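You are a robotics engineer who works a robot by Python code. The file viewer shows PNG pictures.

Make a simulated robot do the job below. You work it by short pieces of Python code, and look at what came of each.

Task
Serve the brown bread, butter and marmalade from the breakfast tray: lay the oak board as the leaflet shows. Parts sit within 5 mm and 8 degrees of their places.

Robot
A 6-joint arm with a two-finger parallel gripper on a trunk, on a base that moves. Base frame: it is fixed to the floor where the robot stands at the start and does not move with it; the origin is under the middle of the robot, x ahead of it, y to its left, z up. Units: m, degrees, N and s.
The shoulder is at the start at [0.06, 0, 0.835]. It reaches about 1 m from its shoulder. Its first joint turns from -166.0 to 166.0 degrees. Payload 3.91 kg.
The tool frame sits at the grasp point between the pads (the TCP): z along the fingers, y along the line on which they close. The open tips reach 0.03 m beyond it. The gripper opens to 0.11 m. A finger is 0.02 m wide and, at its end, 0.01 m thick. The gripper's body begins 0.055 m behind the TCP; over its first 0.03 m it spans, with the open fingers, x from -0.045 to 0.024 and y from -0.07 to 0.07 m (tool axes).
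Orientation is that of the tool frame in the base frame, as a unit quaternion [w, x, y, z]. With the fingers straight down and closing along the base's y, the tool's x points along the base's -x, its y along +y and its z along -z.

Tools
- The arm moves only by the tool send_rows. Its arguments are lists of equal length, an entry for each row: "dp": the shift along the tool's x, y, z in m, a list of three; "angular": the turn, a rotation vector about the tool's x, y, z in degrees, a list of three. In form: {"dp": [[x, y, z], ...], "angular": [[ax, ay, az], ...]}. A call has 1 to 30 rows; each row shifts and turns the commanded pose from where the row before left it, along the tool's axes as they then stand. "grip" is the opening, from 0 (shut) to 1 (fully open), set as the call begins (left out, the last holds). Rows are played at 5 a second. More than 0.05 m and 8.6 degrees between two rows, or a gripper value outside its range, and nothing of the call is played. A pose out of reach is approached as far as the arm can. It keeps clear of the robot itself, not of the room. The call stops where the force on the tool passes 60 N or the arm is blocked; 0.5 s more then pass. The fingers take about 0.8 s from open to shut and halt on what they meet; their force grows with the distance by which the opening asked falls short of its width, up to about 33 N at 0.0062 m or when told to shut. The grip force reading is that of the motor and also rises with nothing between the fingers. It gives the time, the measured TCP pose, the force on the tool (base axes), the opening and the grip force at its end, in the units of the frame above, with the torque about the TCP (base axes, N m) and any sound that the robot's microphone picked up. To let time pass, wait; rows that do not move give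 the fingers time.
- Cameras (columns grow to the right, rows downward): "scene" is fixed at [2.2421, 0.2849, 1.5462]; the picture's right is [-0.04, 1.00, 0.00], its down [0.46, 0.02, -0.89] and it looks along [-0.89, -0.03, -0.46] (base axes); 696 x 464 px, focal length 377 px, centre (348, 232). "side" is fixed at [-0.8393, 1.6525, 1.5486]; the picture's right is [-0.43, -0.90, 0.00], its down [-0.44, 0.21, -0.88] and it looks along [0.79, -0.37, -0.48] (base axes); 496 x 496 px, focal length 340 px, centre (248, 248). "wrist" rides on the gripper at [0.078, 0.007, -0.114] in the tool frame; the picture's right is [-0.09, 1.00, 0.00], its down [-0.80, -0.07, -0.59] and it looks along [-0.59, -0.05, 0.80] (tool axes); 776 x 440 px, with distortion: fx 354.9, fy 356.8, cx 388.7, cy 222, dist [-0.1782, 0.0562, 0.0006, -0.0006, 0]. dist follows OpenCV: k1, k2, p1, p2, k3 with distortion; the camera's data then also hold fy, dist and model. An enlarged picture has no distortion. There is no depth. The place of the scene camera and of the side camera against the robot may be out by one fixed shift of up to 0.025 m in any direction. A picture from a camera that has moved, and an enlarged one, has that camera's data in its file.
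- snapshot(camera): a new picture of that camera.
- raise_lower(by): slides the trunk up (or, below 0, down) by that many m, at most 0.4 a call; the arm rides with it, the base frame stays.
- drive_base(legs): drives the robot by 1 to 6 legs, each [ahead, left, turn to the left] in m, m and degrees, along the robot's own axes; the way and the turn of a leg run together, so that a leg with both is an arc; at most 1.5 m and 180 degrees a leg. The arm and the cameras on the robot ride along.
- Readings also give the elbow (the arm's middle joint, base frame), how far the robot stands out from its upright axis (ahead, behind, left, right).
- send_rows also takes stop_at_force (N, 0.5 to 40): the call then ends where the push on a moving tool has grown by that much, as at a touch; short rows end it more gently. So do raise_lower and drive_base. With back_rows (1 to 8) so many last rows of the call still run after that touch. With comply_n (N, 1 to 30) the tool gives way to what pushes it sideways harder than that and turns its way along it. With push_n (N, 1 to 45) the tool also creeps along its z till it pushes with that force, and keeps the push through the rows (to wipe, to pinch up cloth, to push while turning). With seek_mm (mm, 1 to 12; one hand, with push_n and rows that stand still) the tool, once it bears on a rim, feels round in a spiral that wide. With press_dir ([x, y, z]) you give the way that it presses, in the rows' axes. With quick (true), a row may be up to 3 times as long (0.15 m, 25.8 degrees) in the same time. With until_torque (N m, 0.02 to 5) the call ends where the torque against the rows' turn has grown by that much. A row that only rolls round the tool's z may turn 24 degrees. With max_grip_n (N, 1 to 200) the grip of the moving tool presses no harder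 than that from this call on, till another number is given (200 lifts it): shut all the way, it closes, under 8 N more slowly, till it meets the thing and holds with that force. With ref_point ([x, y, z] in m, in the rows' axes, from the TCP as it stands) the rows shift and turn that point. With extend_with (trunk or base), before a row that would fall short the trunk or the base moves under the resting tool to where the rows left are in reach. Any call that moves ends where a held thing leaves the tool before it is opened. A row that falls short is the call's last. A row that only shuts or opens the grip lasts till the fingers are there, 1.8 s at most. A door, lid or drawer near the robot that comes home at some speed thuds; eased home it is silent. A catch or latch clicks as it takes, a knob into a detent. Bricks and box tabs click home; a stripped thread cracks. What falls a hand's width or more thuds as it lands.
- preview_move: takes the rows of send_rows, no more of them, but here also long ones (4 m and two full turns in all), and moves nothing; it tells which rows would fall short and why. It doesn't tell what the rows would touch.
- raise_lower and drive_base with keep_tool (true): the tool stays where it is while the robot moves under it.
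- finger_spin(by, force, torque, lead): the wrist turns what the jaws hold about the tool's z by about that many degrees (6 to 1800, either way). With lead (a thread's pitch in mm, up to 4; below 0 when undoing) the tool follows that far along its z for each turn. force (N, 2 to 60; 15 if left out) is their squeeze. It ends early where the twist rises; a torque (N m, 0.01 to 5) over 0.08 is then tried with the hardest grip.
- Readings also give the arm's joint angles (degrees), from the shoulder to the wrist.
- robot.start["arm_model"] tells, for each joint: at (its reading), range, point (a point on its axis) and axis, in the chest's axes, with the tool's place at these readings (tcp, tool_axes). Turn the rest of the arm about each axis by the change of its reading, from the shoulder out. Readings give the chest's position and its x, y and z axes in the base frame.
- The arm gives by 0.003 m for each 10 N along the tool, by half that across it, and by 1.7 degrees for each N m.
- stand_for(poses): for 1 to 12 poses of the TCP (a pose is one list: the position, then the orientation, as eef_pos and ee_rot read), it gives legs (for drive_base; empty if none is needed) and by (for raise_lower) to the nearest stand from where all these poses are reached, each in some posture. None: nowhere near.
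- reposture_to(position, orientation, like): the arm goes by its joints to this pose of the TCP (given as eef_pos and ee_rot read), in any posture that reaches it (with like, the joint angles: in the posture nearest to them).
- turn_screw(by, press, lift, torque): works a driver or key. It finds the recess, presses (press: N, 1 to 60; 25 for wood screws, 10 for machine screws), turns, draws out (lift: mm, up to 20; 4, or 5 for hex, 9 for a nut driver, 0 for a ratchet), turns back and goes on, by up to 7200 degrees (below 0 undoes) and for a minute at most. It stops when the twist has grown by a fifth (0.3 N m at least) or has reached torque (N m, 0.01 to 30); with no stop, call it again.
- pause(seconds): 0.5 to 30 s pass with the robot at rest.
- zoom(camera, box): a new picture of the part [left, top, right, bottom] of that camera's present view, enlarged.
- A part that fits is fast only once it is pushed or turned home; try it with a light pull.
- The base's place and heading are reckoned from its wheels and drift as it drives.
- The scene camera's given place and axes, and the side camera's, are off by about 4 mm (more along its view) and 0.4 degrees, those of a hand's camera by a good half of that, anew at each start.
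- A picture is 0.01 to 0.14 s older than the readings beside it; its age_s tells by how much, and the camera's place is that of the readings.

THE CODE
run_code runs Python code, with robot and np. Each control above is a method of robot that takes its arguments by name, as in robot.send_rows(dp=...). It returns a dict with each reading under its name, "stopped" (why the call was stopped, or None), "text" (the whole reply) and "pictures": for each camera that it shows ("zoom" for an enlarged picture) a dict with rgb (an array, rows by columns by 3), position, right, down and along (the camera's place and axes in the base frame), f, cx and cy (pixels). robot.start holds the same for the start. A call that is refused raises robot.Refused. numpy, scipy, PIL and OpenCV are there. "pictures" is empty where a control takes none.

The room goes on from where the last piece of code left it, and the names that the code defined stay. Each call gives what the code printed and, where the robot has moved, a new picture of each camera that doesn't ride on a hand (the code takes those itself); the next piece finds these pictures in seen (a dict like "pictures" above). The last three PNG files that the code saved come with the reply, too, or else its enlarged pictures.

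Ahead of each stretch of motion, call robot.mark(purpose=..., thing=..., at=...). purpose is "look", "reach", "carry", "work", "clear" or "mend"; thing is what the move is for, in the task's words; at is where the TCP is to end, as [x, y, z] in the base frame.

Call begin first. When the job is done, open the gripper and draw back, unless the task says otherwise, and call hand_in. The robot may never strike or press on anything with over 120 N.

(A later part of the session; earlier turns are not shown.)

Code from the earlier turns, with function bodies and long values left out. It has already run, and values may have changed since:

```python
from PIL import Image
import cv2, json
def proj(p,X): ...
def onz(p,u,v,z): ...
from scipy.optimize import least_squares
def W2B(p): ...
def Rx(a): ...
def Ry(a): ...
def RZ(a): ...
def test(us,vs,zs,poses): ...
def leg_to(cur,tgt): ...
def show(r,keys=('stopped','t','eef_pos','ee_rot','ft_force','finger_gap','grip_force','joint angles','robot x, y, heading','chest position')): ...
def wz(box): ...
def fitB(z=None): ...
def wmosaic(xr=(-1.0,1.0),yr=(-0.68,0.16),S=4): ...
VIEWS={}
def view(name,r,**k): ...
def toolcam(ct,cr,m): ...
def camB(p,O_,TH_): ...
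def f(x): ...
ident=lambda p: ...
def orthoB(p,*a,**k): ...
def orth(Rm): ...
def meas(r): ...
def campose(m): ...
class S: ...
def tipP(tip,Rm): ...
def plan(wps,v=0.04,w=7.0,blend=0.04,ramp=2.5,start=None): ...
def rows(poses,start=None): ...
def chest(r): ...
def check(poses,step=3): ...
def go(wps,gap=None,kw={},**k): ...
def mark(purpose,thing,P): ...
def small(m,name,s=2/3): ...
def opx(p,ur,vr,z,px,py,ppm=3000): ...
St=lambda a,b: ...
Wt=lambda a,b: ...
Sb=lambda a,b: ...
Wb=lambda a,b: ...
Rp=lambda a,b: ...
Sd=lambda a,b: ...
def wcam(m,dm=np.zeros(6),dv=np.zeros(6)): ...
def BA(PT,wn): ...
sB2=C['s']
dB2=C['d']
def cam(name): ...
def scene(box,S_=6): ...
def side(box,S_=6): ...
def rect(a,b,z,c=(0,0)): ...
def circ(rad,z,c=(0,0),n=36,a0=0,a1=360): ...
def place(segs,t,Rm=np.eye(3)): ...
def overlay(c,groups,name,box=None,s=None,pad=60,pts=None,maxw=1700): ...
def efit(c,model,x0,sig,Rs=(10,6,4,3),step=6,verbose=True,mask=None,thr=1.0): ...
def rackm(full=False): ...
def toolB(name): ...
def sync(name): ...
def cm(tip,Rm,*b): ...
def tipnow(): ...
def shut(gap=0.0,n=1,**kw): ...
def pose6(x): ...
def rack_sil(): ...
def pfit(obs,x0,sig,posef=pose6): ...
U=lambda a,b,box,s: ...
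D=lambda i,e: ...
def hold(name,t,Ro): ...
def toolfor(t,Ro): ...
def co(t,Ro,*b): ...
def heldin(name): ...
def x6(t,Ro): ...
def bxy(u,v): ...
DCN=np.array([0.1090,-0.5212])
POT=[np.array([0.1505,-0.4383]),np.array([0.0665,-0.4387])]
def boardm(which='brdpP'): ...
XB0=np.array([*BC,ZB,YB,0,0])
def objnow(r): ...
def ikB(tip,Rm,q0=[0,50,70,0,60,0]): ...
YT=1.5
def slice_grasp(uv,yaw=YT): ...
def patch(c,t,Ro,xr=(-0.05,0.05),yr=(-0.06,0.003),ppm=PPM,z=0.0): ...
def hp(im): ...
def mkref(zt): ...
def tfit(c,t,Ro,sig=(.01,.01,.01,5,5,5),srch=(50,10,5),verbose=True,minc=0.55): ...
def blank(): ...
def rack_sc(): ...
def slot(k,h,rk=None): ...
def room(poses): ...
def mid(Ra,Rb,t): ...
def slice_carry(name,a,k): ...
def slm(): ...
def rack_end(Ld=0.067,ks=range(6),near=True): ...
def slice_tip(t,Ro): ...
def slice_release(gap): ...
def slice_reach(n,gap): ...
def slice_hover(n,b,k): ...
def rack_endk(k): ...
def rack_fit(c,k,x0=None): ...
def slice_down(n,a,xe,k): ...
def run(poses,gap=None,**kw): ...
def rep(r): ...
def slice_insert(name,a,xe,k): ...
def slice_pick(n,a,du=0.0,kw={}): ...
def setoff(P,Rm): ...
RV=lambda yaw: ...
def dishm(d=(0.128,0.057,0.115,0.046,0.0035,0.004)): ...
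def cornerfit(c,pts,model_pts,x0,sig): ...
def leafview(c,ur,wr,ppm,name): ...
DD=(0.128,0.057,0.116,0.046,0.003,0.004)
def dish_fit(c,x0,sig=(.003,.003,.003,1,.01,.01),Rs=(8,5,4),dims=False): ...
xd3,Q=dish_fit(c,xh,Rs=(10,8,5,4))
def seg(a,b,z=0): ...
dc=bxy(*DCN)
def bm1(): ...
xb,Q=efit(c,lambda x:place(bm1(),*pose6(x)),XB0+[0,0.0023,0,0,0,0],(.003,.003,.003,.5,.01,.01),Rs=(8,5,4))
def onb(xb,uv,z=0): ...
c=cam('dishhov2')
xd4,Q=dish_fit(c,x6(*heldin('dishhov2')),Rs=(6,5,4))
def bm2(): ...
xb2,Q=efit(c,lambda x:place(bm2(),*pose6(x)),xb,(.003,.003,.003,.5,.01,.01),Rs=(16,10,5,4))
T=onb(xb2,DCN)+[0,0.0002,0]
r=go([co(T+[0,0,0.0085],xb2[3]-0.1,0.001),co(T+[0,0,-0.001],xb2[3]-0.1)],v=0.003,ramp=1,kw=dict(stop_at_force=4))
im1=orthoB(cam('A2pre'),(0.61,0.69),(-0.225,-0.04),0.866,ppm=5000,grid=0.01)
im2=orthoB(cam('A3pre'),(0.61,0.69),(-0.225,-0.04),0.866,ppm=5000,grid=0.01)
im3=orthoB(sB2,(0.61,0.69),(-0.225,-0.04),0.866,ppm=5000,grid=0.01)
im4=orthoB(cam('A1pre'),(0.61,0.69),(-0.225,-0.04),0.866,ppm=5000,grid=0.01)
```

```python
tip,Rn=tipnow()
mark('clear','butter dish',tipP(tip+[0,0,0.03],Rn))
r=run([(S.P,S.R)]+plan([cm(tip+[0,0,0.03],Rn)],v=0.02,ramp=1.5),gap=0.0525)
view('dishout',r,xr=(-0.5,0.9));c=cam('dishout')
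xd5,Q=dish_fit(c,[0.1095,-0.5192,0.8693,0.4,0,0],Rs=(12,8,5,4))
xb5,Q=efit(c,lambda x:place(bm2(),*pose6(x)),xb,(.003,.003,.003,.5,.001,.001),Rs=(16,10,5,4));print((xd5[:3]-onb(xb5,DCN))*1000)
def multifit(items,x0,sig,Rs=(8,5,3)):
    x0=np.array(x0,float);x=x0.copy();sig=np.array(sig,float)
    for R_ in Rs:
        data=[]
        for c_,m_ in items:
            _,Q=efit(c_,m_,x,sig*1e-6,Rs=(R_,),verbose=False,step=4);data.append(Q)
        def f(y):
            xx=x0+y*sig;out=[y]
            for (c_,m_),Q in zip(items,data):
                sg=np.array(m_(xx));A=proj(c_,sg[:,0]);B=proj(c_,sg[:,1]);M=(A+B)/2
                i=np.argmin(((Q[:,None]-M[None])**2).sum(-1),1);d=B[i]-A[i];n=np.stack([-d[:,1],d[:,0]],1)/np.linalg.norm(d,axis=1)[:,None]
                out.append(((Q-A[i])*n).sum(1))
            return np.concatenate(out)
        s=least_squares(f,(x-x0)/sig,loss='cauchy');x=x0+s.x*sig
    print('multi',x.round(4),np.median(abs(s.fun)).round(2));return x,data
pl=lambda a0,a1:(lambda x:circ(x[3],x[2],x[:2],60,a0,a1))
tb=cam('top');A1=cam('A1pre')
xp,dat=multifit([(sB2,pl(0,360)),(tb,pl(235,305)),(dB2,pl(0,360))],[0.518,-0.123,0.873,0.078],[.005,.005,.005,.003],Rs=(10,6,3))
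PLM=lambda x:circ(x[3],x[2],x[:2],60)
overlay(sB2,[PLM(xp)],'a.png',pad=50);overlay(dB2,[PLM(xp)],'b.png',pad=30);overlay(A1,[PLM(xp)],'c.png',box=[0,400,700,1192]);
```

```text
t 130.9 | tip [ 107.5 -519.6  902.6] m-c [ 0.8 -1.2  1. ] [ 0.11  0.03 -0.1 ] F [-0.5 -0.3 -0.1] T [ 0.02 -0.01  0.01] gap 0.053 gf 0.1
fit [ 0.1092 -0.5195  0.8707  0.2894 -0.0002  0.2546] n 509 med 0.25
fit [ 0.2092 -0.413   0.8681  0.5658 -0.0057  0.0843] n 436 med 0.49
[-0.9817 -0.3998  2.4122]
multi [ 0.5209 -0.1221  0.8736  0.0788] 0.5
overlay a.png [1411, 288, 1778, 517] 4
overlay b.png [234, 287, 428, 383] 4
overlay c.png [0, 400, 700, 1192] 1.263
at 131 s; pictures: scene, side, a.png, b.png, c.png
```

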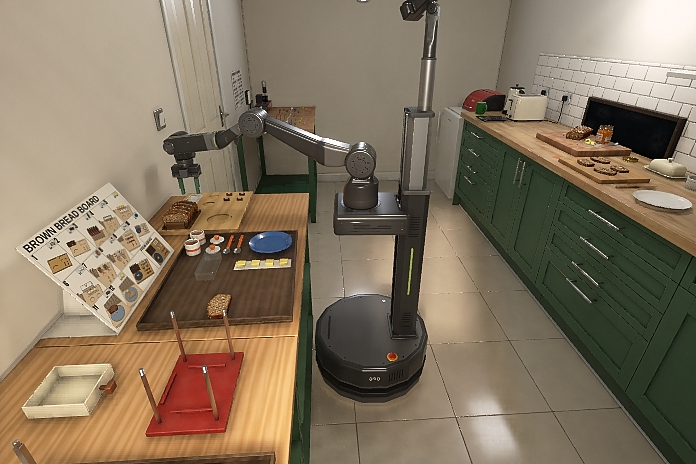

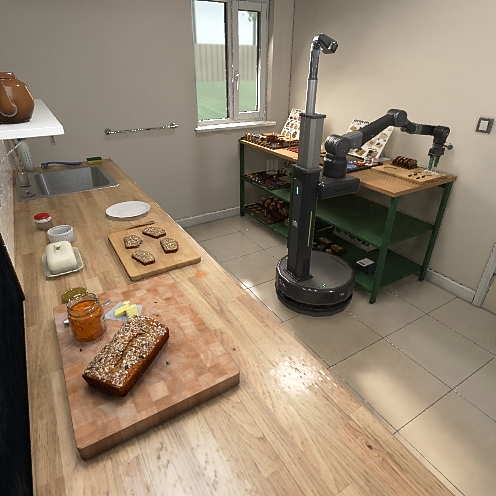

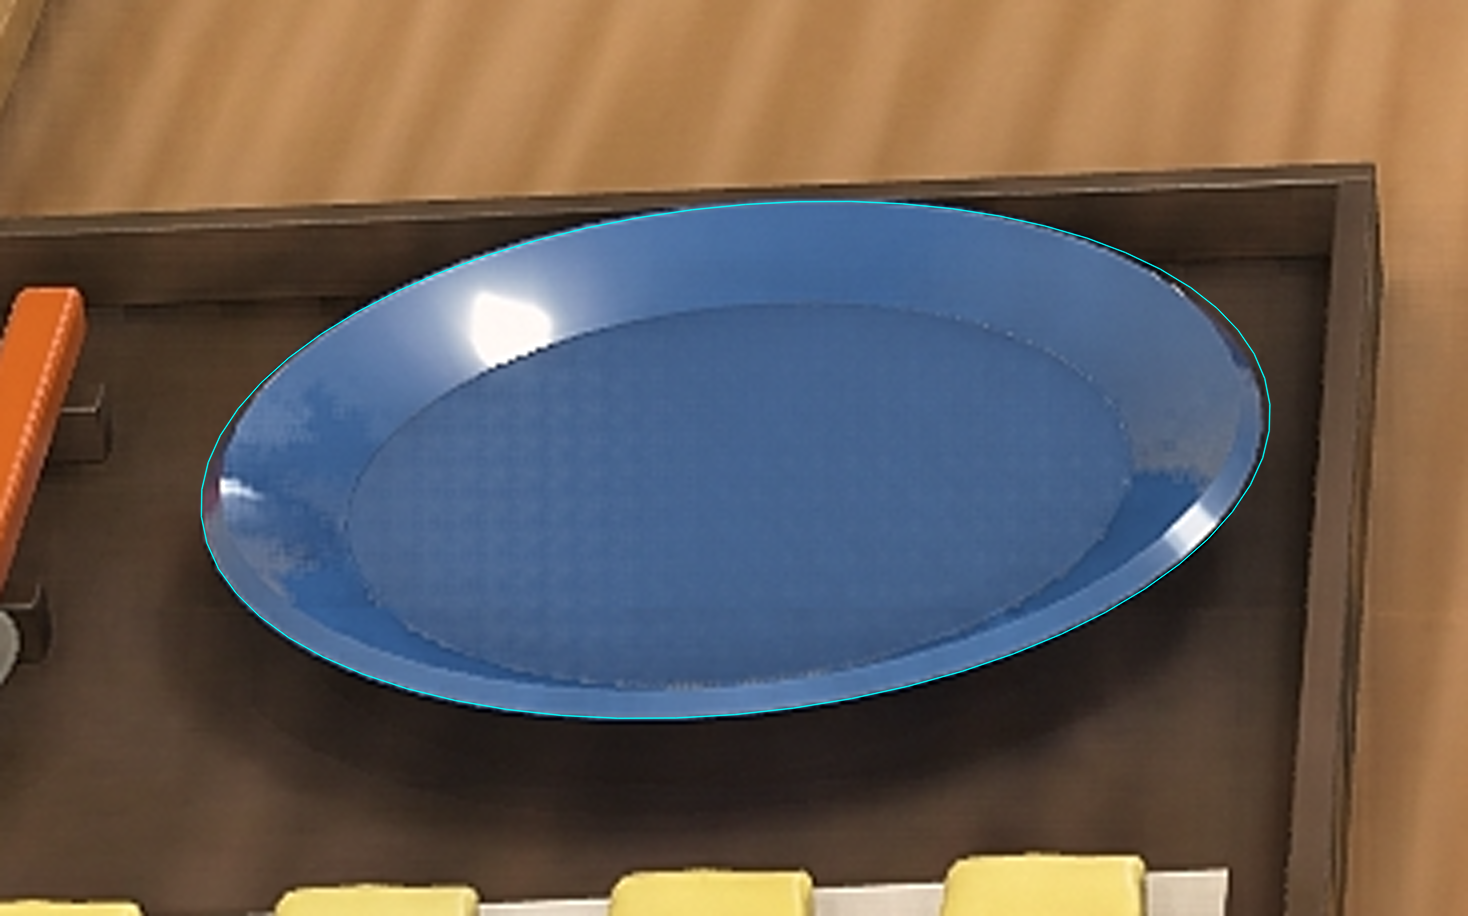

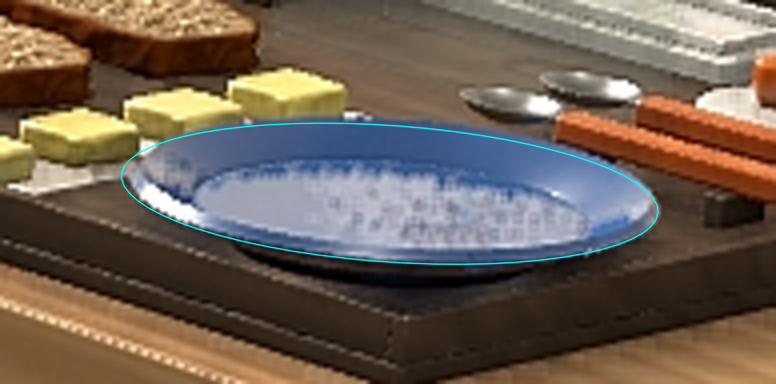

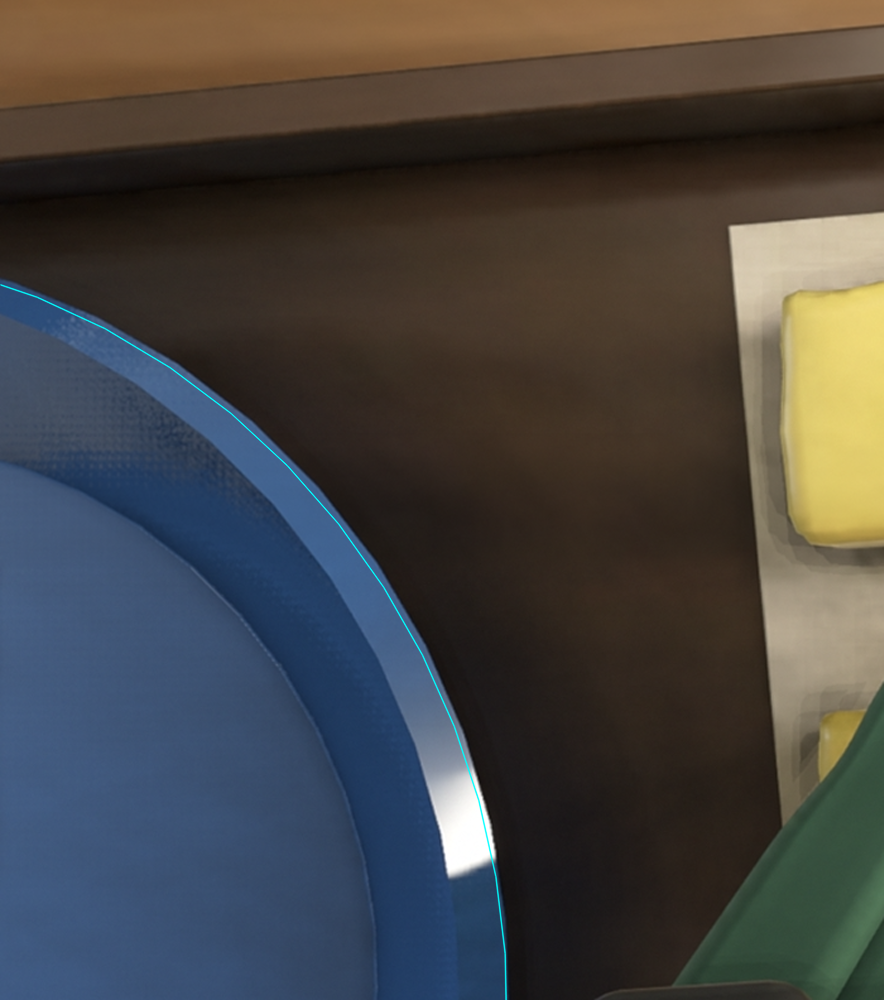

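```python
PATS={1:(0.6430,-0.067),2:(0.6442,-0.113),3:(0.6454,-0.159),4:(0.6466,-0.205)}
def patm(): return rect(0.028,0.028,0)+rect(0.028,0.028,-0.0095)
def pat_sil():
    t=rect(0.0274,0.0276,-0.0008);b=rect(0.027,0.024,-0.009);return [t[0],t[2],t[3],b[1]]
def pat_fit(c,x0,sig=(.003,.003,1e-5,2,.001,.001),Rs=(30,16,8,5)):
    rgb=c['rgb'].astype(np.float32);yel=np.clip((rgb[...,:2].mean(2)-rgb[...,2])/(rgb[...,0]+20)-0.2,0,0.25)*900
    c2=dict(c);c2['rgb']=np.repeat(yel[...,None],3,2).astype(np.uint8)+10
    g=(rgb[...,1]>rgb[...,0]*1.18);g=cv2.dilate(g.astype(np.uint8),np.ones((15,15),np.uint8))>0
    return efit(c2,lambda x:place(pat_sil(),*pose6(x)),x0,sig,Rs=Rs,mask=g,step=4)
def travel(g,Rg,hover,zmid=0.96,gap=None,fr=(0.15,0.85),v=0.045,kw={},w1=None):
    tip,Rn=tipnow();d=g-tip
    a=tip+d*fr[0];a[2]=zmid;b=tip+d*fr[1];b[2]=max(g[2]+hover+0.03,zmid-0.02)
    if w1 is not None: a=np.array(w1)
    ps=plan([cm(a,mid(Rn,Rg,0.1),0.04),cm(b,mid(Rn,Rg,0.95),0.05),cm(g+[0,0,hover],Rg)],v=v,w=8);e=check(ps,4);assert e<1
    return run(ps,gap=gap,**kw)
def pat_reach(i,gap=None,kw={}):
    g=np.r_[PATS[i],0.8628];Rg=RV(YT);mark('reach','butter pat',tipP(g,Rg))
    r=travel(g,Rg,0.022,zmid=0.945,gap=gap,w1=(0.16,-0.42,0.945),kw=kw)
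    view('p%dpre'%i,r,xr=(-0.7,0.7));c=cam('p%dpre'%i)
    x,Q=pat_fit(c,[*PATS[i],0.866,YT,0,0]);overlay(c,[place(patm(),*pose6(x))],'a.png',pts=Q,box=[0,0,1987,1192],s=0.7);return x
setoff(*toolB('dishout'))
xq=pat_reach(3,0.035)
```

```text
rows 18 min [-53.  45.  23.  -0.  45. -99.] max [  6.  76.  86.   0.  81. -41.] end [-53.  50.  85.  -0.  45. -41.] err 0.0
t 135.5 | tip [ 644.6 -158.6  882.1] m-c [-0.8  0.4 -2.7] [0.04 0.18 0.13] F [ 0.6 -0.3  0.5] T [-0.01  0.02 -0.03] gap 0.035 gf 0.1
fit [ 0.6447 -0.157   0.866   0.9257  0.     -0.    ] n 142 med 0.73
overlay a.png [0, 0, 1987, 1192] 0.7
at 136 s; pictures: scene, side, a.png
```

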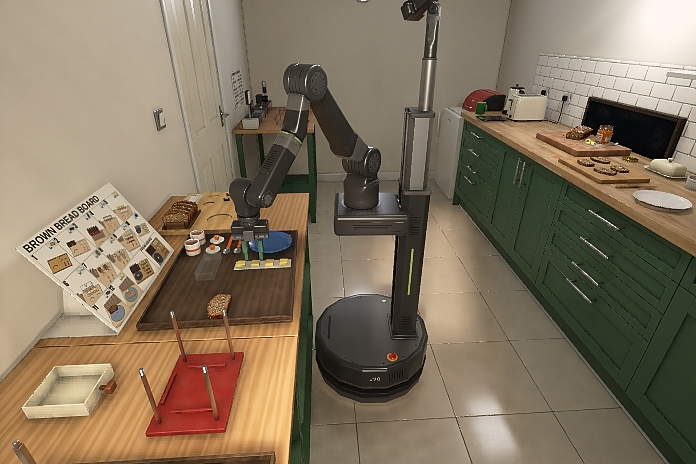

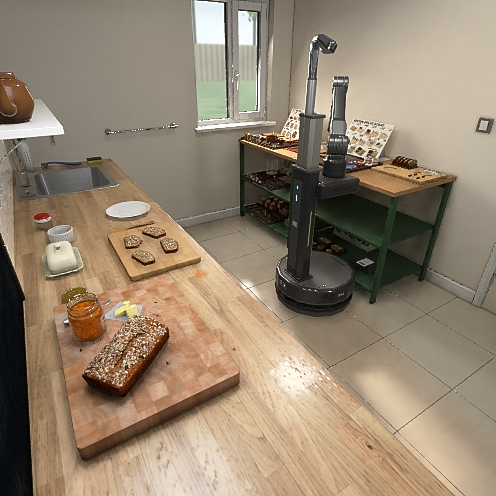

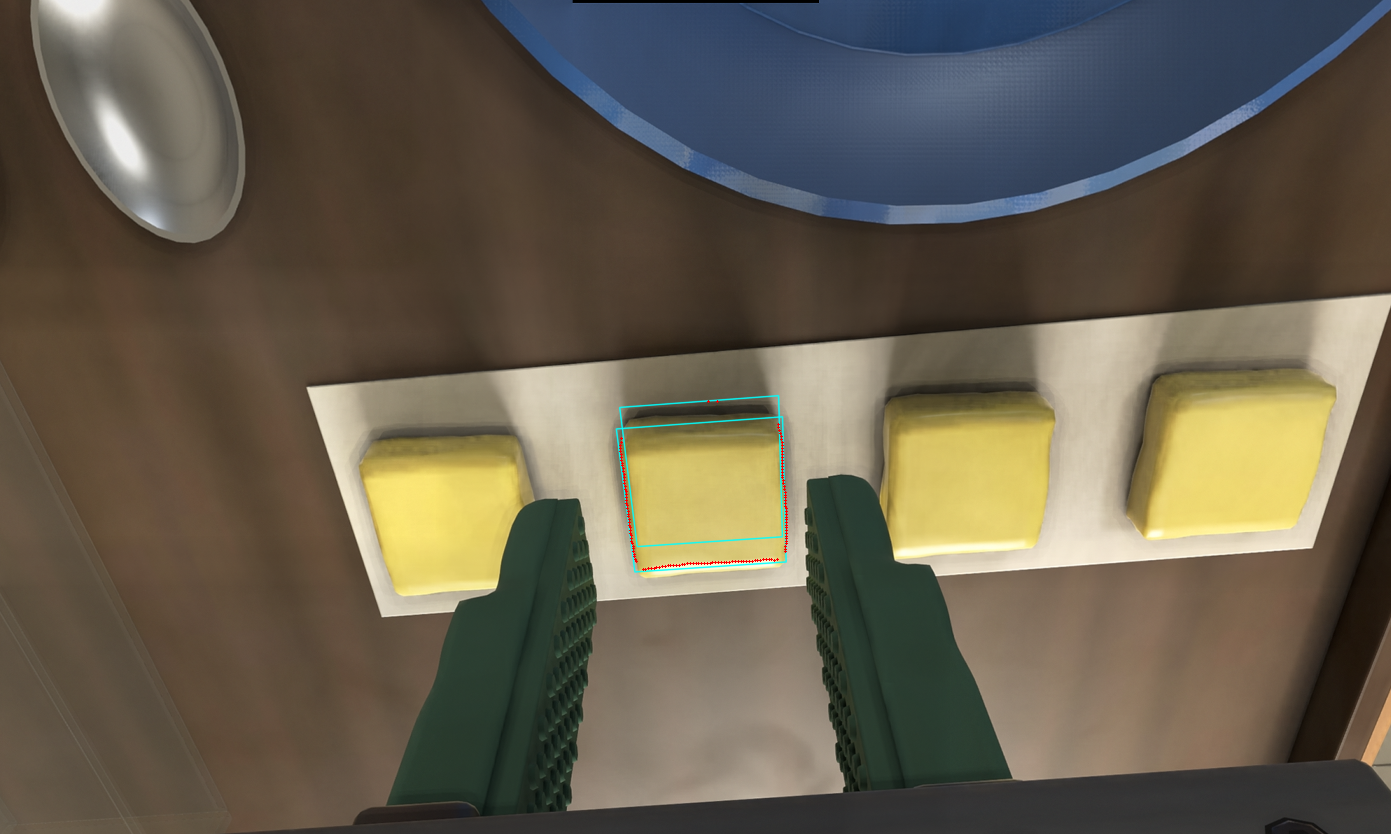

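```python
def yellow(c):
    rgb=cv2.GaussianBlur(c['rgb'].astype(np.float32),(0,0),1.0);y=(rgb[...,:2].mean(2)-rgb[...,2])/(rgb[...,0]+10)
    m=((y>0.22)&(rgb[...,1]>0.84*rgb[...,0])&(rgb[...,1]<1.08*rgb[...,0])).astype(np.uint8)
    m=cv2.morphologyEx(m,cv2.MORPH_CLOSE,np.ones((9,9),np.uint8));m=cv2.morphologyEx(m,cv2.MORPH_OPEN,np.ones((9,9),np.uint8))
    c2=dict(c);c2['rgb']=np.repeat(m[...,None]*200+20,3,2).astype(np.uint8)
    g=(rgb[...,1]>rgb[...,0]*1.18);g=cv2.dilate(g.astype(np.uint8),np.ones((15,15),np.uint8))>0
    return c2,g
def pat_sil():
    t=rect(0.0272,0.0276,-0.0006);b=rect(0.026,0.022,-0.0088);return [t[0],t[2],t[3],b[1]]
def pat_fit(c,x0,sig=(.003,.003,1e-5,2,.001,.001),Rs=(36,20,10,6)):
    c2,g=yellow(c);return efit(c2,lambda x:place(pat_sil(),*pose6(x)),x0,sig,Rs=Rs,mask=g,step=4)
c=cam('p3pre');c2,g_=yellow(c)
def row(x):
    s=pat_sil();sg=[]
    for k,ee in((-1,(1,2,3)),(0,(0,1,2,3)),(1,(0,2,3)),(2,(0,2,3))): sg+=place([s[e] for e in ee],np.array([0,k*0.046,0]))
    return place(sg,*pose6(x))
xr_,Q=efit(c2,row,[0.6465,-0.157,0.866,1.5,0,0],(.003,.003,.003,1,.001,.001),Rs=(24,12,8,6),mask=g_,step=4)
xq,Q2=pat_fit(c,xr_)
overlay(c,[place(patm(),*pose6(xq)),row(xr_)],'a.png',pts=Q);
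```

```text
fit [ 0.6455 -0.1569  0.8672  1.5097  0.     -0.    ] n 494 med 2.04
fit [ 0.6455 -0.157   0.8672  1.0274  0.     -0.    ] n 136 med 1.21
overlay a.png [442, 462, 1983, 909] 1.103
at 136 s; pictures: a.png
```

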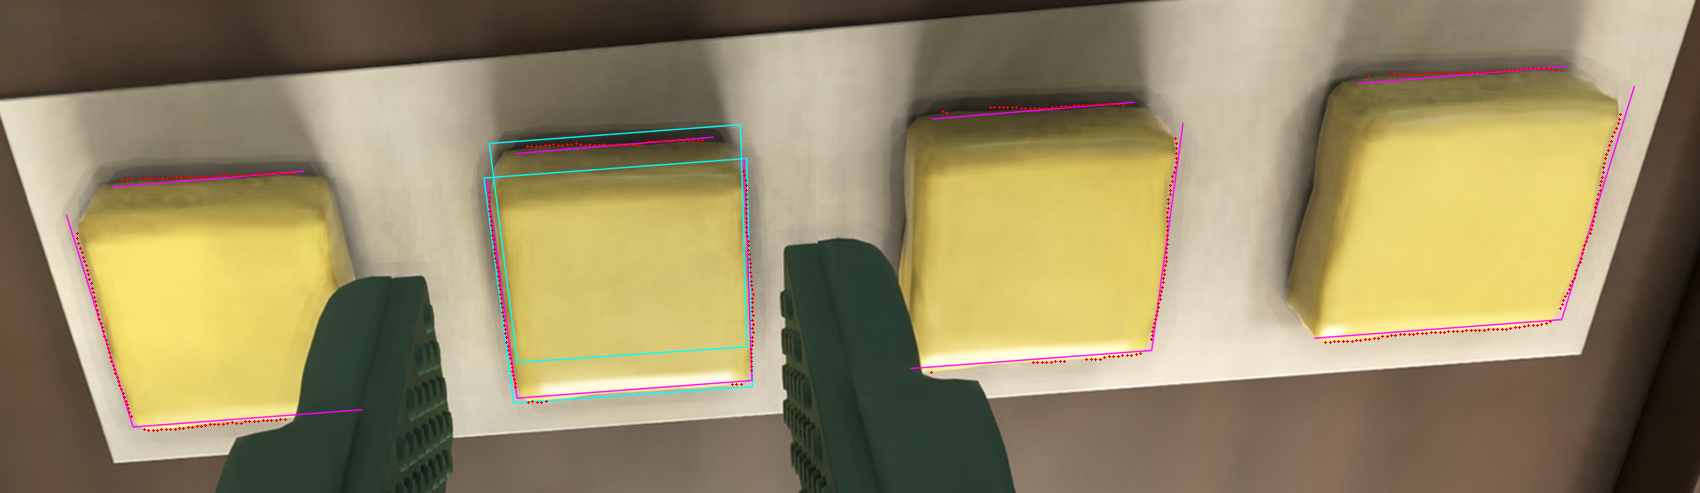

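```python
def pat_sil():
    t=rect(0.0282,0.0276,-0.0006);b=rect(0.0272,0.022,-0.0088);return [t[0],t[2],t[3],b[1]]
def pat_pick(i,xq):
    n='p%d'%i;sync(n+'pre');g=xq[:3]+[0,0,-0.0035];Rg=RV(YT);print('step',(g-tipnow()[0])*1000)
    r=go([cm(g+[0,0,0.011],Rg,0.003),cm(g,Rg)],v=0.01,ramp=1.5)
    assert not r['stopped'] and np.linalg.norm(r['ft_force'])<4
    r=shut(0.0,max_grip_n=4.5)
    view(n+'grip',r,xr=(-0.7,0.7));c=cam(n+'grip')
    x,Q=pat_fit(c,xq,Rs=(24,14,8,6));P,Rm=toolB(n+'grip');print('tip rel pat',(P+0.03*Rm[:,2]-x[:3])*1000)
    overlay(c,[place(patm(),*pose6(x))],'b.png',pts=Q,pad=200,s=1)
    assert 0.025<r['finger_gap']<0.030
    x[3]=YT;sync(n+'grip');hold(n+'grip',*pose6(x));return x
def carry(t0,t1,y0,y1,via,hover,thing,v=0.045,lift=0.03,kw={}):
    wp=[co(t0+[0,0,lift],y0,0.012)]+[co(p,y0+(y1-y0)*(i+1)/(len(via)+1),0.07) for i,p in enumerate(via)]+[co(t1+[0,0,hover+0.035],y1,0.025),co(t1+[0,0,hover],y1)]
    ps=plan(wp,v=v);assert check(ps,4)<1
    mark('carry',thing,toolfor(t1,y1)[0]);r=run(ps,**kw);assert not r['stopped'];return r
XD=np.array([0.1092,-0.5195,0.8700,0.35,0,0])
def patplace(k,xd): return xd[:3]+RZ(xd[3])@np.array([k*0.036,0,0.0095])
def pat_hover(i,x,k):
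    r=carry(x[:3],patplace(k,XD),YT,XD[3],[(0.56,-0.20,0.935),(0.21,-0.39,0.945)],0.012,'butter pat')
    n='p%dhov'%i;view(n,r,xr=(-0.5,0.9),yr=(-0.68,0.2));c=cam(n)
    xh=x6(*heldin(n));xp_,Q=pat_fit(c,xh,Rs=(14,8,6));print('in hand shift',(xp_[:3]-xh[:3])*1000)
    return c,xp_
xq[2]=0.8667;xq,_=pat_fit(c,xq)
x=pat_pick(3,xq)
c,xp_=pat_hover(3,x,1)
xd6,Q=dish_fit(c,XD,Rs=(20,12,8,5))
overlay(c,[place(patm(),*pose6(xp_)),place(dishm(DD),*pose6(xd6))],'a.png',pts=Q,box=[0,0,1987,1192],s=0.7);
```

```text
fit [ 0.6462 -0.157   0.8667  0.6062  0.     -0.    ] n 143 med 1.26
step [  1.6879   1.3406 -18.8915]
t 136.6 | tip [ 646.6 -158.3  862.2] m-c [ 0.4 -1.3 -1. ] [-0.01  0.04  0.11] F [-0.1 -0.3  0.6] T [-0.01  0.   -0.01] gap 0.035 gf 0.0
t 138.0 | tip [ 646.6 -158.3  864. ] m-c [ 0.6 -1.3  0.8] [ 0.12  0.26 -0.  ] F [ 0.  -0.6 -0.8] T [ 0.04 -0.    0.  ] gap 0.027 gf 7.0
    ['mean force: [-0.2, -0.08, 0.05]']
fit [ 0.6465 -0.1587  0.8667 -1.3005  0.     -0.    ] n 58 med 0.65
tip rel pat [ 0.3401  0.7561 -3.5168]
overlay b.png [653, 431, 1316, 1096] 1
rows 18 min [-53.  44.  22.   0.  43. -97.] max [  3.  78.  88.   0.  81. -42.] end [  3.  78.  22.   0.  80. -97.] err 0.0
t 142.7 | tip [ 146.3 -520.2  891. ] m-c [ 0.8 -1.6  3. ] [ 0.    0.27 -0.11] F [-0.6  0.1  0.2] T [-0.02  0.01 -0.01] gap 0.027 gf 7.0
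fit [ 0.1455 -0.5199  0.8943 -0.5569 -0.1226 -0.0274] n 106 med 0.83
in hand shift [-0.3415  0.413  -0.0008]
fit [ 0.1112 -0.52    0.8703  0.342  -0.     -0.0009] n 287 med 0.25
overlay a.png [0, 0, 1987, 1192] 0.7
at 143 s; pictures: scene, side, b.png, a.png
```

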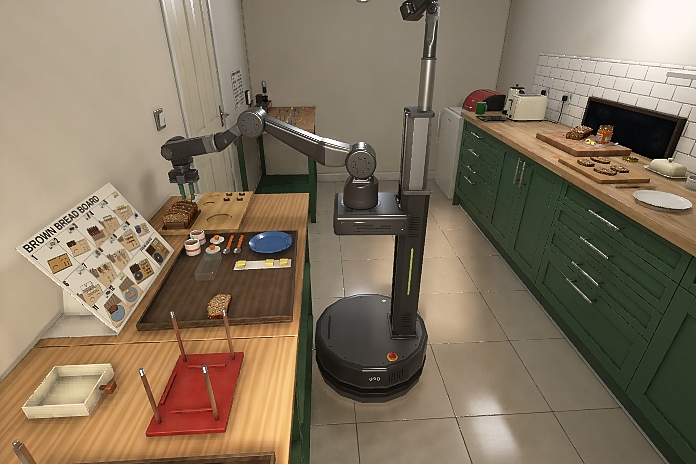

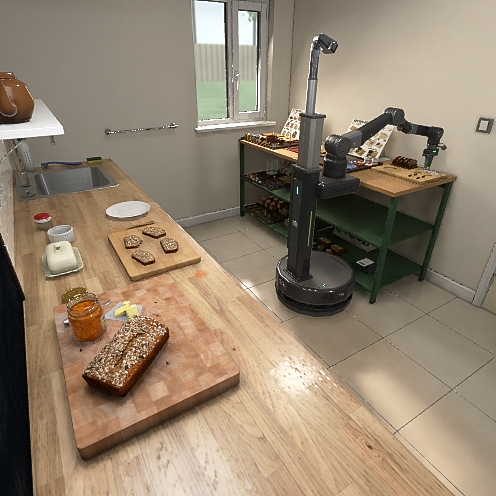

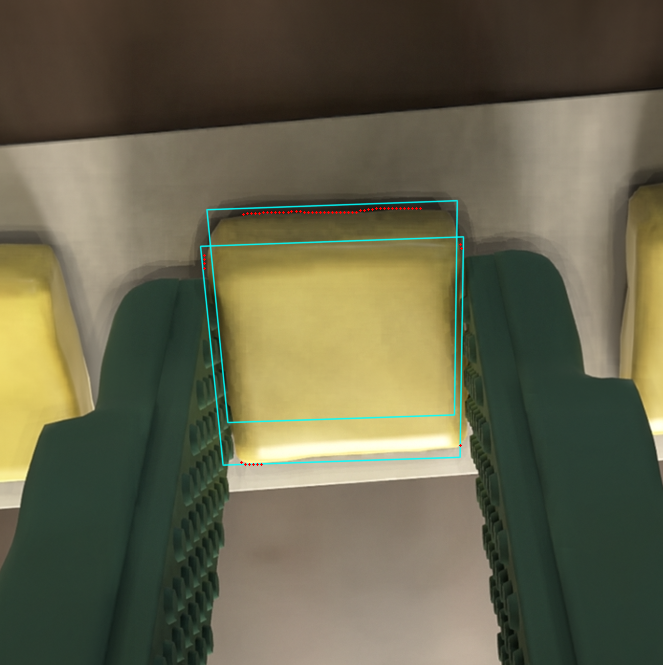

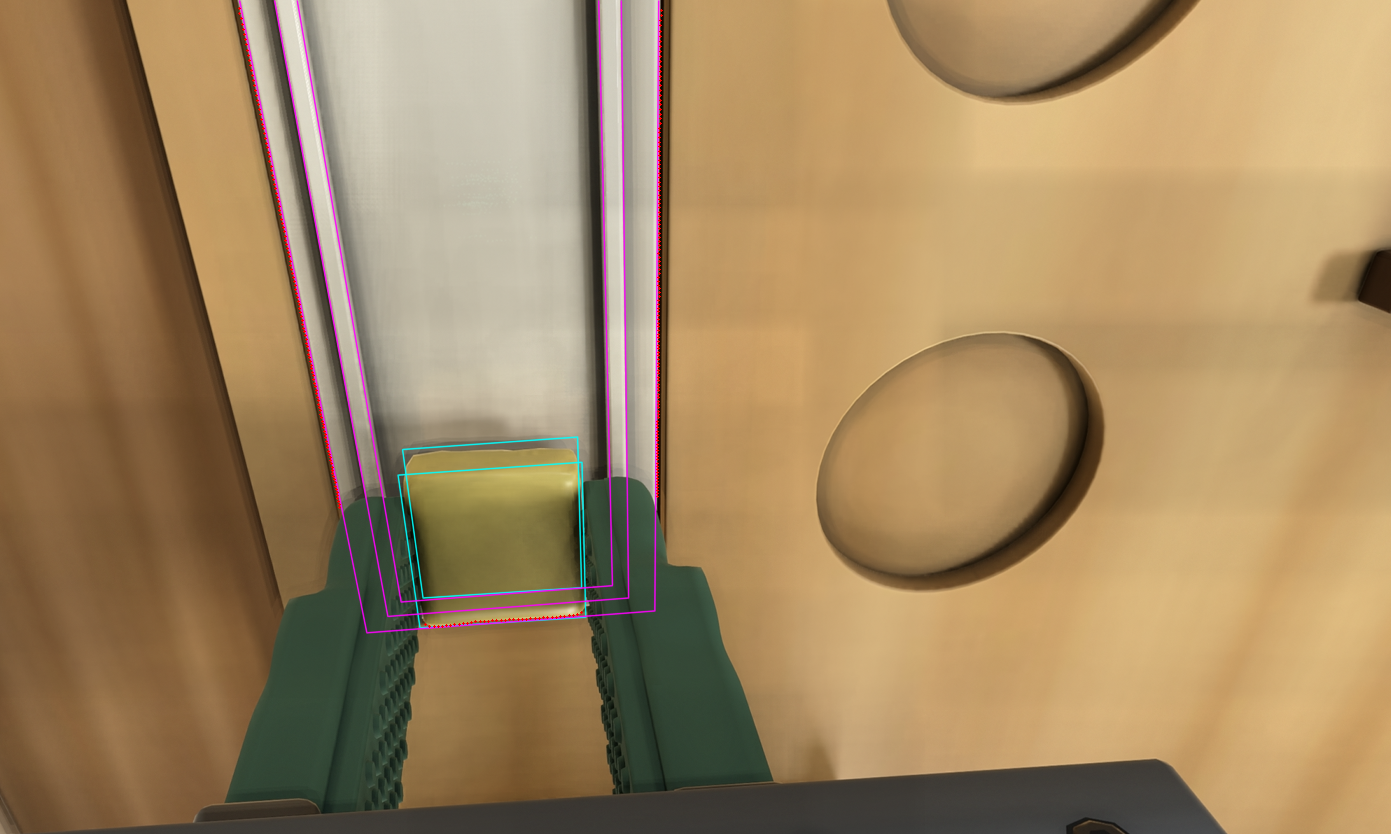

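```python
def bm3(): return [seg((-0.17,-0.15),(-0.065,-0.15))]+circ(0.025,0,bxy(*POT[0]))+circ(0.025,0,bxy(*POT[1]))
def board_fit(c,model=bm3,x0=None,Rs=(20,12,6,4)):
    return efit(c,lambda x:place(model(),*pose6(x)),np.array([0.2090,-0.4130,0.8678,0.45,0,0]) if x0 is None else x0,(.003,.003,.002,.2,.001,.001),Rs=Rs)
def pat_place(i,k,c,xp_):
    n='p%dhov'%i;xb,Q=board_fit(c);T=onb(xb,DCN)+RZ(xb[3])@np.array([k*0.036-0.0005,-0.0004,0.002+0.0095])
    sync(n);P,Rm=toolB(n);tp=P+0.03*Rm[:,2];xh=x6(*heldin(n));xh[0]=(xh[0]+xp_[0])/2;xh[1]=tp[1];hold(n,*pose6(xh));print('to place',(T-xh[:3])*1000)
    overlay(c,[place(boardm(),*pose6(xb))],'a.png',pts=Q,box=[0,0,1987,1192],s=0.5)
    r=go([co(T+[0,0,0.006],0.35,0.002),co(T+[0,0,-0.002],0.35)],v=0.004,ramp=1,kw=dict(stop_at_force=2.5))
    d=(objnow(r)[:3]-T)*1000;print('rest',d);assert d[2]<3.2
    tip,Rn=tipnow();mark('clear','butter pat',tipP(tip+[0,0,0.03],Rn))
    r=run([(S.P,S.R)]+plan([cm(tip+[0,0,0.03],Rn)],v=0.02,ramp=1.5),gap=0.035)
    n='p%dout'%i;view(n,r,xr=(-0.5,0.9),yr=(-0.68,0.2));c=cam(n);setoff(*toolB(n))
    xb,Q=board_fit(c);T=onb(xb,DCN)+RZ(xb[3])@np.array([k*0.036,0,0.002+0.0095])
    x,Q=pat_fit(c,np.r_[T,0.35,0,0],Rs=(24,14,8,6));print('pat minus place',(x[:3]-T)*1000,x[3]-xb[3])
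    overlay(c,[place(patm(),T,xb[3])],'b.png',pts=Q,box=[100,0,1400,1192],s=0.7)
pat_place(3,1,c,xp_)
```

```text
fit [ 0.2093 -0.4137  0.8681  0.4617  0.0001  0.    ] n 388 med 0.55
to place [ -0.035   -0.2814 -14.6932]
overlay a.png [0, 0, 1987, 1192] 0.5
t 144.5 | tip [ 144.7 -519.4  877.7] m-c [-1.4  0.5  3.7] [-0.12  0.24  0.14] F [-0.7 -0.2  0.4] T [-0.01  0.02  0.01] gap 0.027 gf 6.8
    ['stopped in row 6: the force on the tool changed by as much as was asked; the commanded pose now lies on the ro']
rest [-1.4295  0.4274  1.6587]
t 146.2 | tip [ 145.4 -519.7  907.5] m-c [ 0.7 -0.3 -0.2] [-0.12  0.24  0.14] F [ 0.4 -0.   0. ] T [ 0.    0.02 -0.02] gap 0.0349 gf 0.1
fit [ 0.2102 -0.414   0.869   0.498   0.     -0.    ] n 365 med 0.51
fit [ 0.1469 -0.52    0.8805  0.514   0.      0.    ] n 135 med 0.81
pat minus place [-0.1035 -0.3773 -0.0002] 0.016061276553087034
overlay b.png [100, 0, 1400, 1192] 0.7
at 146 s; pictures: scene, side, a.png, b.png
```

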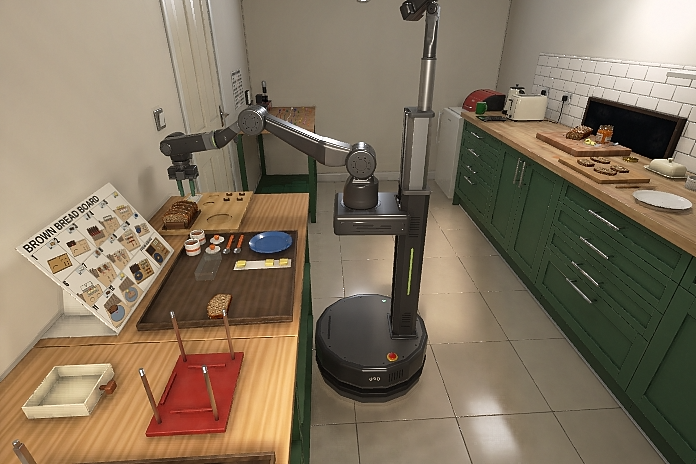

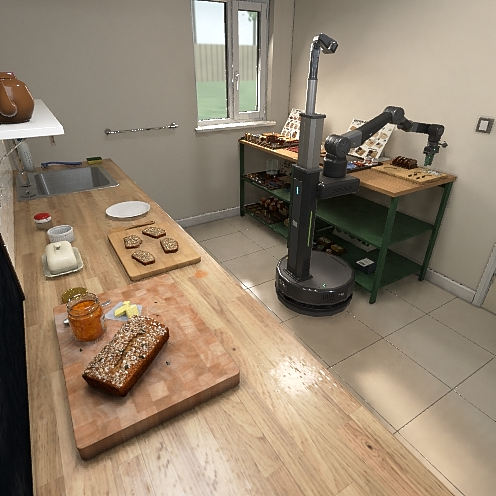

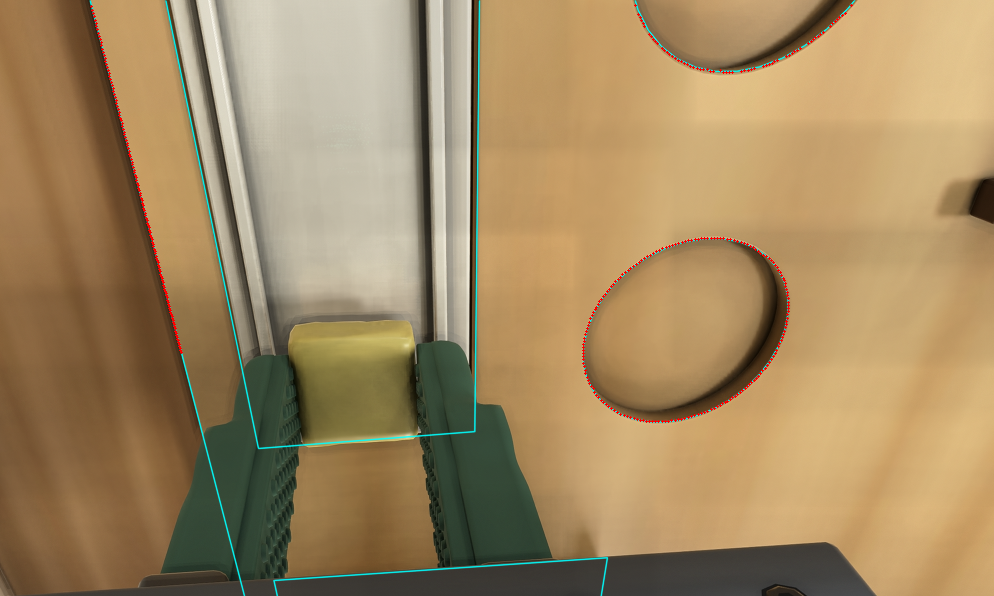

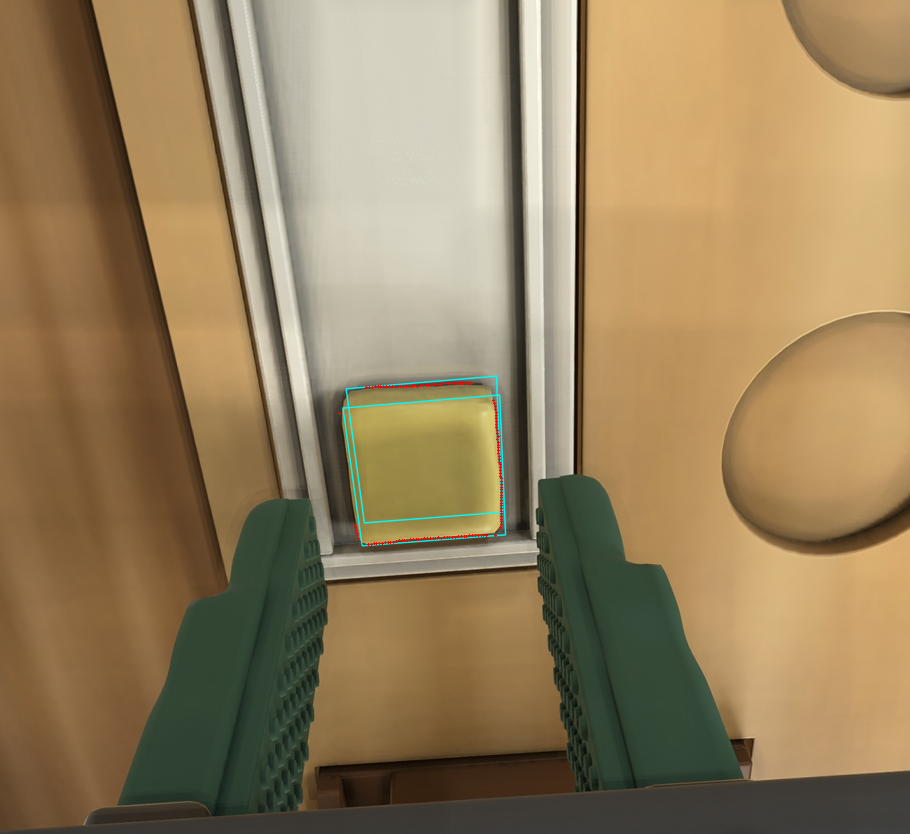

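```python
PATS={k:(a+0.0007,b+0.0015) for k,(a,b) in PATS.items()}
def pat_reach(i,gap=None,kw={},w1=(0.16,-0.42,0.945)):
    g=np.r_[PATS[i],0.8632];Rg=RV(YT);mark('reach','butter pat',tipP(g,Rg))
    r=travel(g,Rg,0.024,zmid=0.945,gap=gap,w1=w1,kw=kw)
    view('p%dpre'%i,r,xr=(-0.7,0.7));c=cam('p%dpre'%i)
    x,Q=pat_fit(c,[*PATS[i],0.8667,YT,0,0]);overlay(c,[place(patm(),*pose6(x))],'c.png',pts=Q,box=[0,0,1987,1192],s=0.5)
    assert np.linalg.norm(x[:2]-PATS[i])<0.004
    return x
xq=pat_reach(2)
x=pat_pick(2,xq)
c,xp_=pat_hover(2,x,0)
overlay(c,[place(patm(),*pose6(xp_))],'a.png',box=[0,0,1987,1192],s=0.5);
```

```text
rows 18 min [-57.  43.  26.  -0.  41. -97.] max [  3.  75.  91.   0.  80. -37.] end [-57.  47.  91.  -0.  41. -37.] err 0.0
t 150.8 | tip [ 643.8 -110.5  884.5] m-c [-1.1  1.1 -2.7] [-0.08  0.15 -0.19] F [ 0.1 -0.1 -1.1] T [-0.03  0.    0.03] gap 0.0349 gf 0.0
fit [ 0.6437 -0.1123  0.8667  0.767  -0.      0.    ] n 123 med 0.7
overlay c.png [0, 0, 1987, 1192] 0.5
step [ -0.7477  -1.4805 -21.0667]
t 151.8 | tip [ 643.3 -113.7  862.6] m-c [-0.4 -1.4 -0.6] [ 0.01  0.13 -0.09] F [ 0.2 -0.3 -0.2] T [ 0.01 -0.   -0.03] gap 0.0349 gf 0.0
t 153.7 | tip [ 643.7 -113.2  863.1] m-c [ 0.1 -1.  -0.1] [ 0.36  0.35 -0.09] F [ 0.4 -0.2 -1.1] T [ 0.02  0.03 -0.03] gap 0.027 gf 3.2
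    ['mean force: [-0.17, 0.02, 0.02]']
fit [ 0.6439 -0.1122  0.8667  0.0048 -0.      0.    ] n 54 med 0.53
tip rel pat [-1.3993  0.0081 -3.3524]
overlay b.png [659, 442, 1322, 1109] 1
rows 19 min [ -57.   44.   18.    0.   40. -100.] max [  6.  80.  91.   0.  83. -38.] end [   6.   80.   18.    0.   82. -100.] err 0.0
t 158.6 | tip [ 111.5 -519.1  890.5] m-c [3.4 0.5 2.4] [-0.12  0.03  0.14] F [-0.6  0.4  0.2] T [-0.01 -0.03 -0.03] gap 0.027 gf 4.1
fit [ 0.1146 -0.5178  0.8941 -3.1646 -0.3685 -0.2769] n 50 med 0.5
in hand shift [1.979  0.7921 0.    ]
overlay a.png [0, 0, 1987, 1192] 0.5
at 159 s; pictures: scene, side, c.png, b.png, a.png
```

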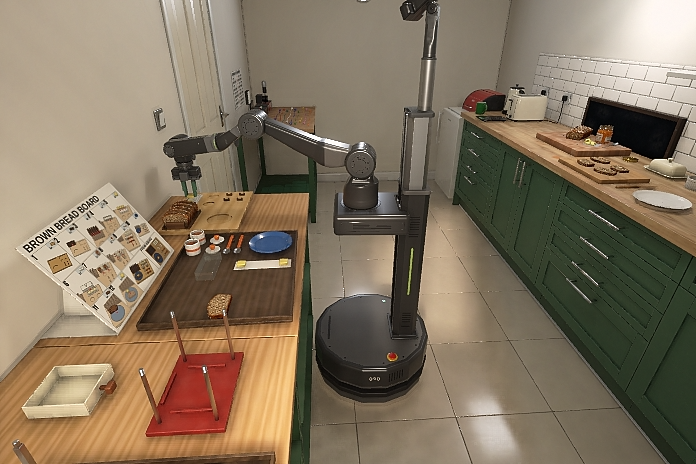

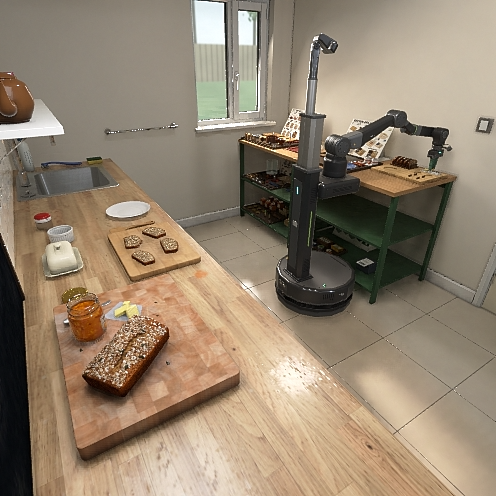

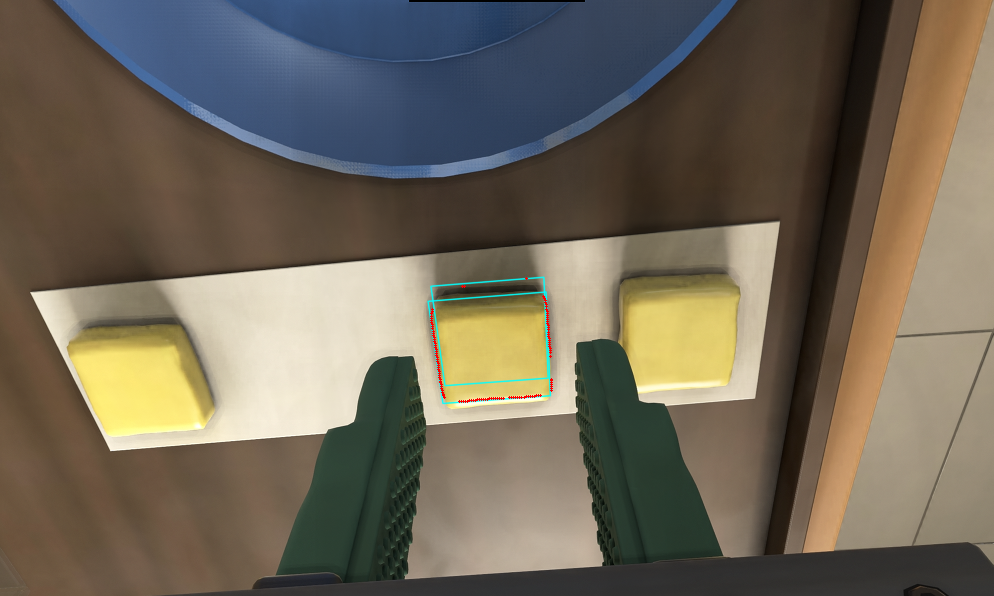

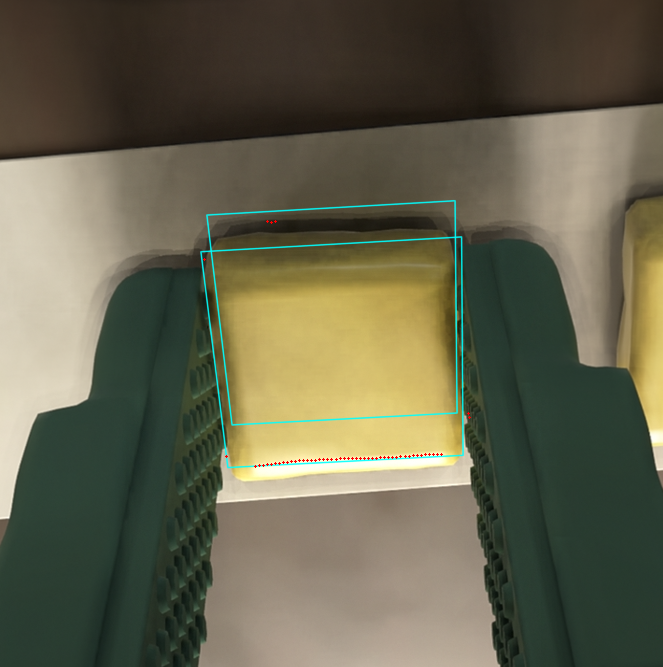

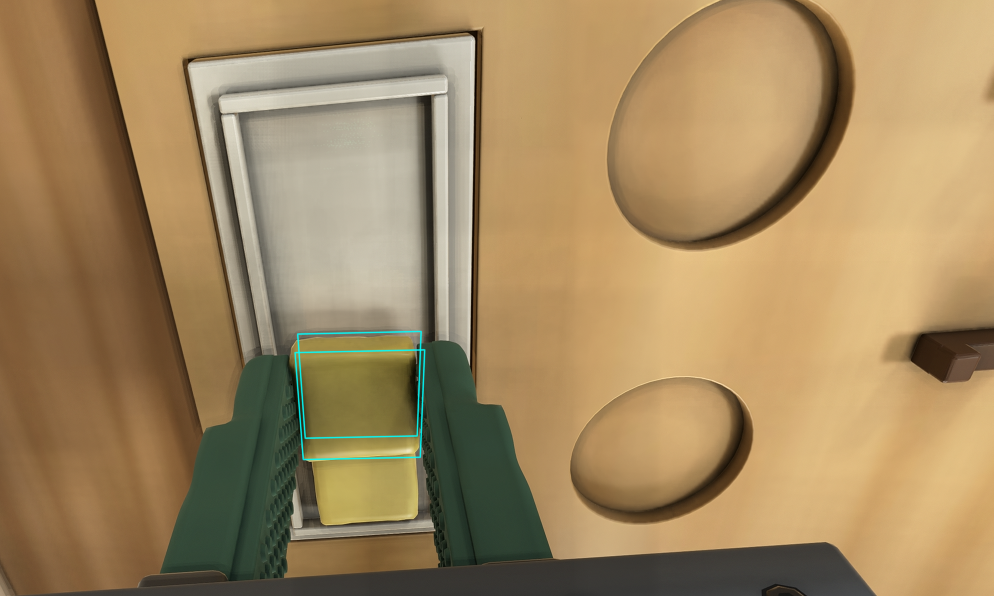

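```python
xh=x6(*heldin('p2hov'));xh[0]=xp_[0]+0.0003;hold('p2hov',*pose6(xh));xp_[0]=xh[0]
pat_place(2,0,c,xp_)
def yellow(c):
    rgb=cv2.GaussianBlur(c['rgb'].astype(np.float32),(0,0),1.0);y=(rgb[...,:2].mean(2)-rgb[...,2])/(rgb[...,0]+10)
    m=(((y>0.22)&(rgb[...,1]>0.84*rgb[...,0])&(rgb[...,1]<1.08*rgb[...,0]))|(rgb[...,:2].min(2)>243)).astype(np.uint8)
    m=cv2.morphologyEx(m,cv2.MORPH_CLOSE,np.ones((9,9),np.uint8));m=cv2.morphologyEx(m,cv2.MORPH_OPEN,np.ones((9,9),np.uint8))
    c2=dict(c);c2['rgb']=np.repeat(m[...,None]*200+20,3,2).astype(np.uint8)
    g=(rgb[...,1]>rgb[...,0]*1.18);g=cv2.dilate(g.astype(np.uint8),np.ones((15,15),np.uint8))>0
    return c2,g
PATS[1]=(0.6440,-0.0660);PATS[4]=(0.6476,-0.2040)
xq=pat_reach(1)
```

```text
fit [ 0.2102 -0.4122  0.8678  0.5562  0.0001  0.0001] n 454 med 0.51
to place [ -4.2439  -0.122  -14.8249]
overlay a.png [0, 0, 1987, 1192] 0.5
t 160.2 | tip [ 105.3 -521.2  876.2] m-c [-1.6 -2.7  2.2] [0.23 0.29 0.47] F [0.8 0.7 0.6] T [-0.01 -0.04  0.05] gap 0.027 gf 4.4
    ['stopped in row 6: the force on the tool changed by as much as was asked; the commanded pose now lies on the ro']
rest [-1.6797 -2.5068  0.2357]
t 162.2 | tip [ 105.1 -521.   906.7] m-c [-0.3  0.4  0.5] [-0.13  0.08 -0.1 ] F [-0.7 -0.   0. ] T [ 0.03 -0.   -0.01] gap 0.0392 gf 0.0
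fit [ 0.2078 -0.4145  0.8687  0.3895  0.      0.0001] n 436 med 0.49
fit [ 0.1071 -0.5222  0.8802 -0.6892 -0.     -0.    ] n 137 med 0.58
pat minus place [-1.3797 -1.92    0.0011] -1.0787075563778548
overlay b.png [100, 0, 1400, 1192] 0.7
rows 19 min [-62.  40.  21.  -0.  38. -99.] max [  6.  77.  97.   0.  82. -33.] end [-62.  45.  97.   0.  38. -33.] err 0.0
t 167.2 | tip [643.8 -63.9 884.4] m-c [-0.   2.1 -2.8] [-0.07  0.52 -0.14] F [-0.3 -0.1  0.6] T [-0.02 -0.01 -0.01] gap 0.0351 gf 0.0
fit [ 0.6451 -0.0664  0.8667  1.0445 -0.     -0.    ] n 182 med 1.23
overlay c.png [0, 0, 1987, 1192] 0.5
at 167 s; pictures: scene, side, a.png, b.png, c.png
```

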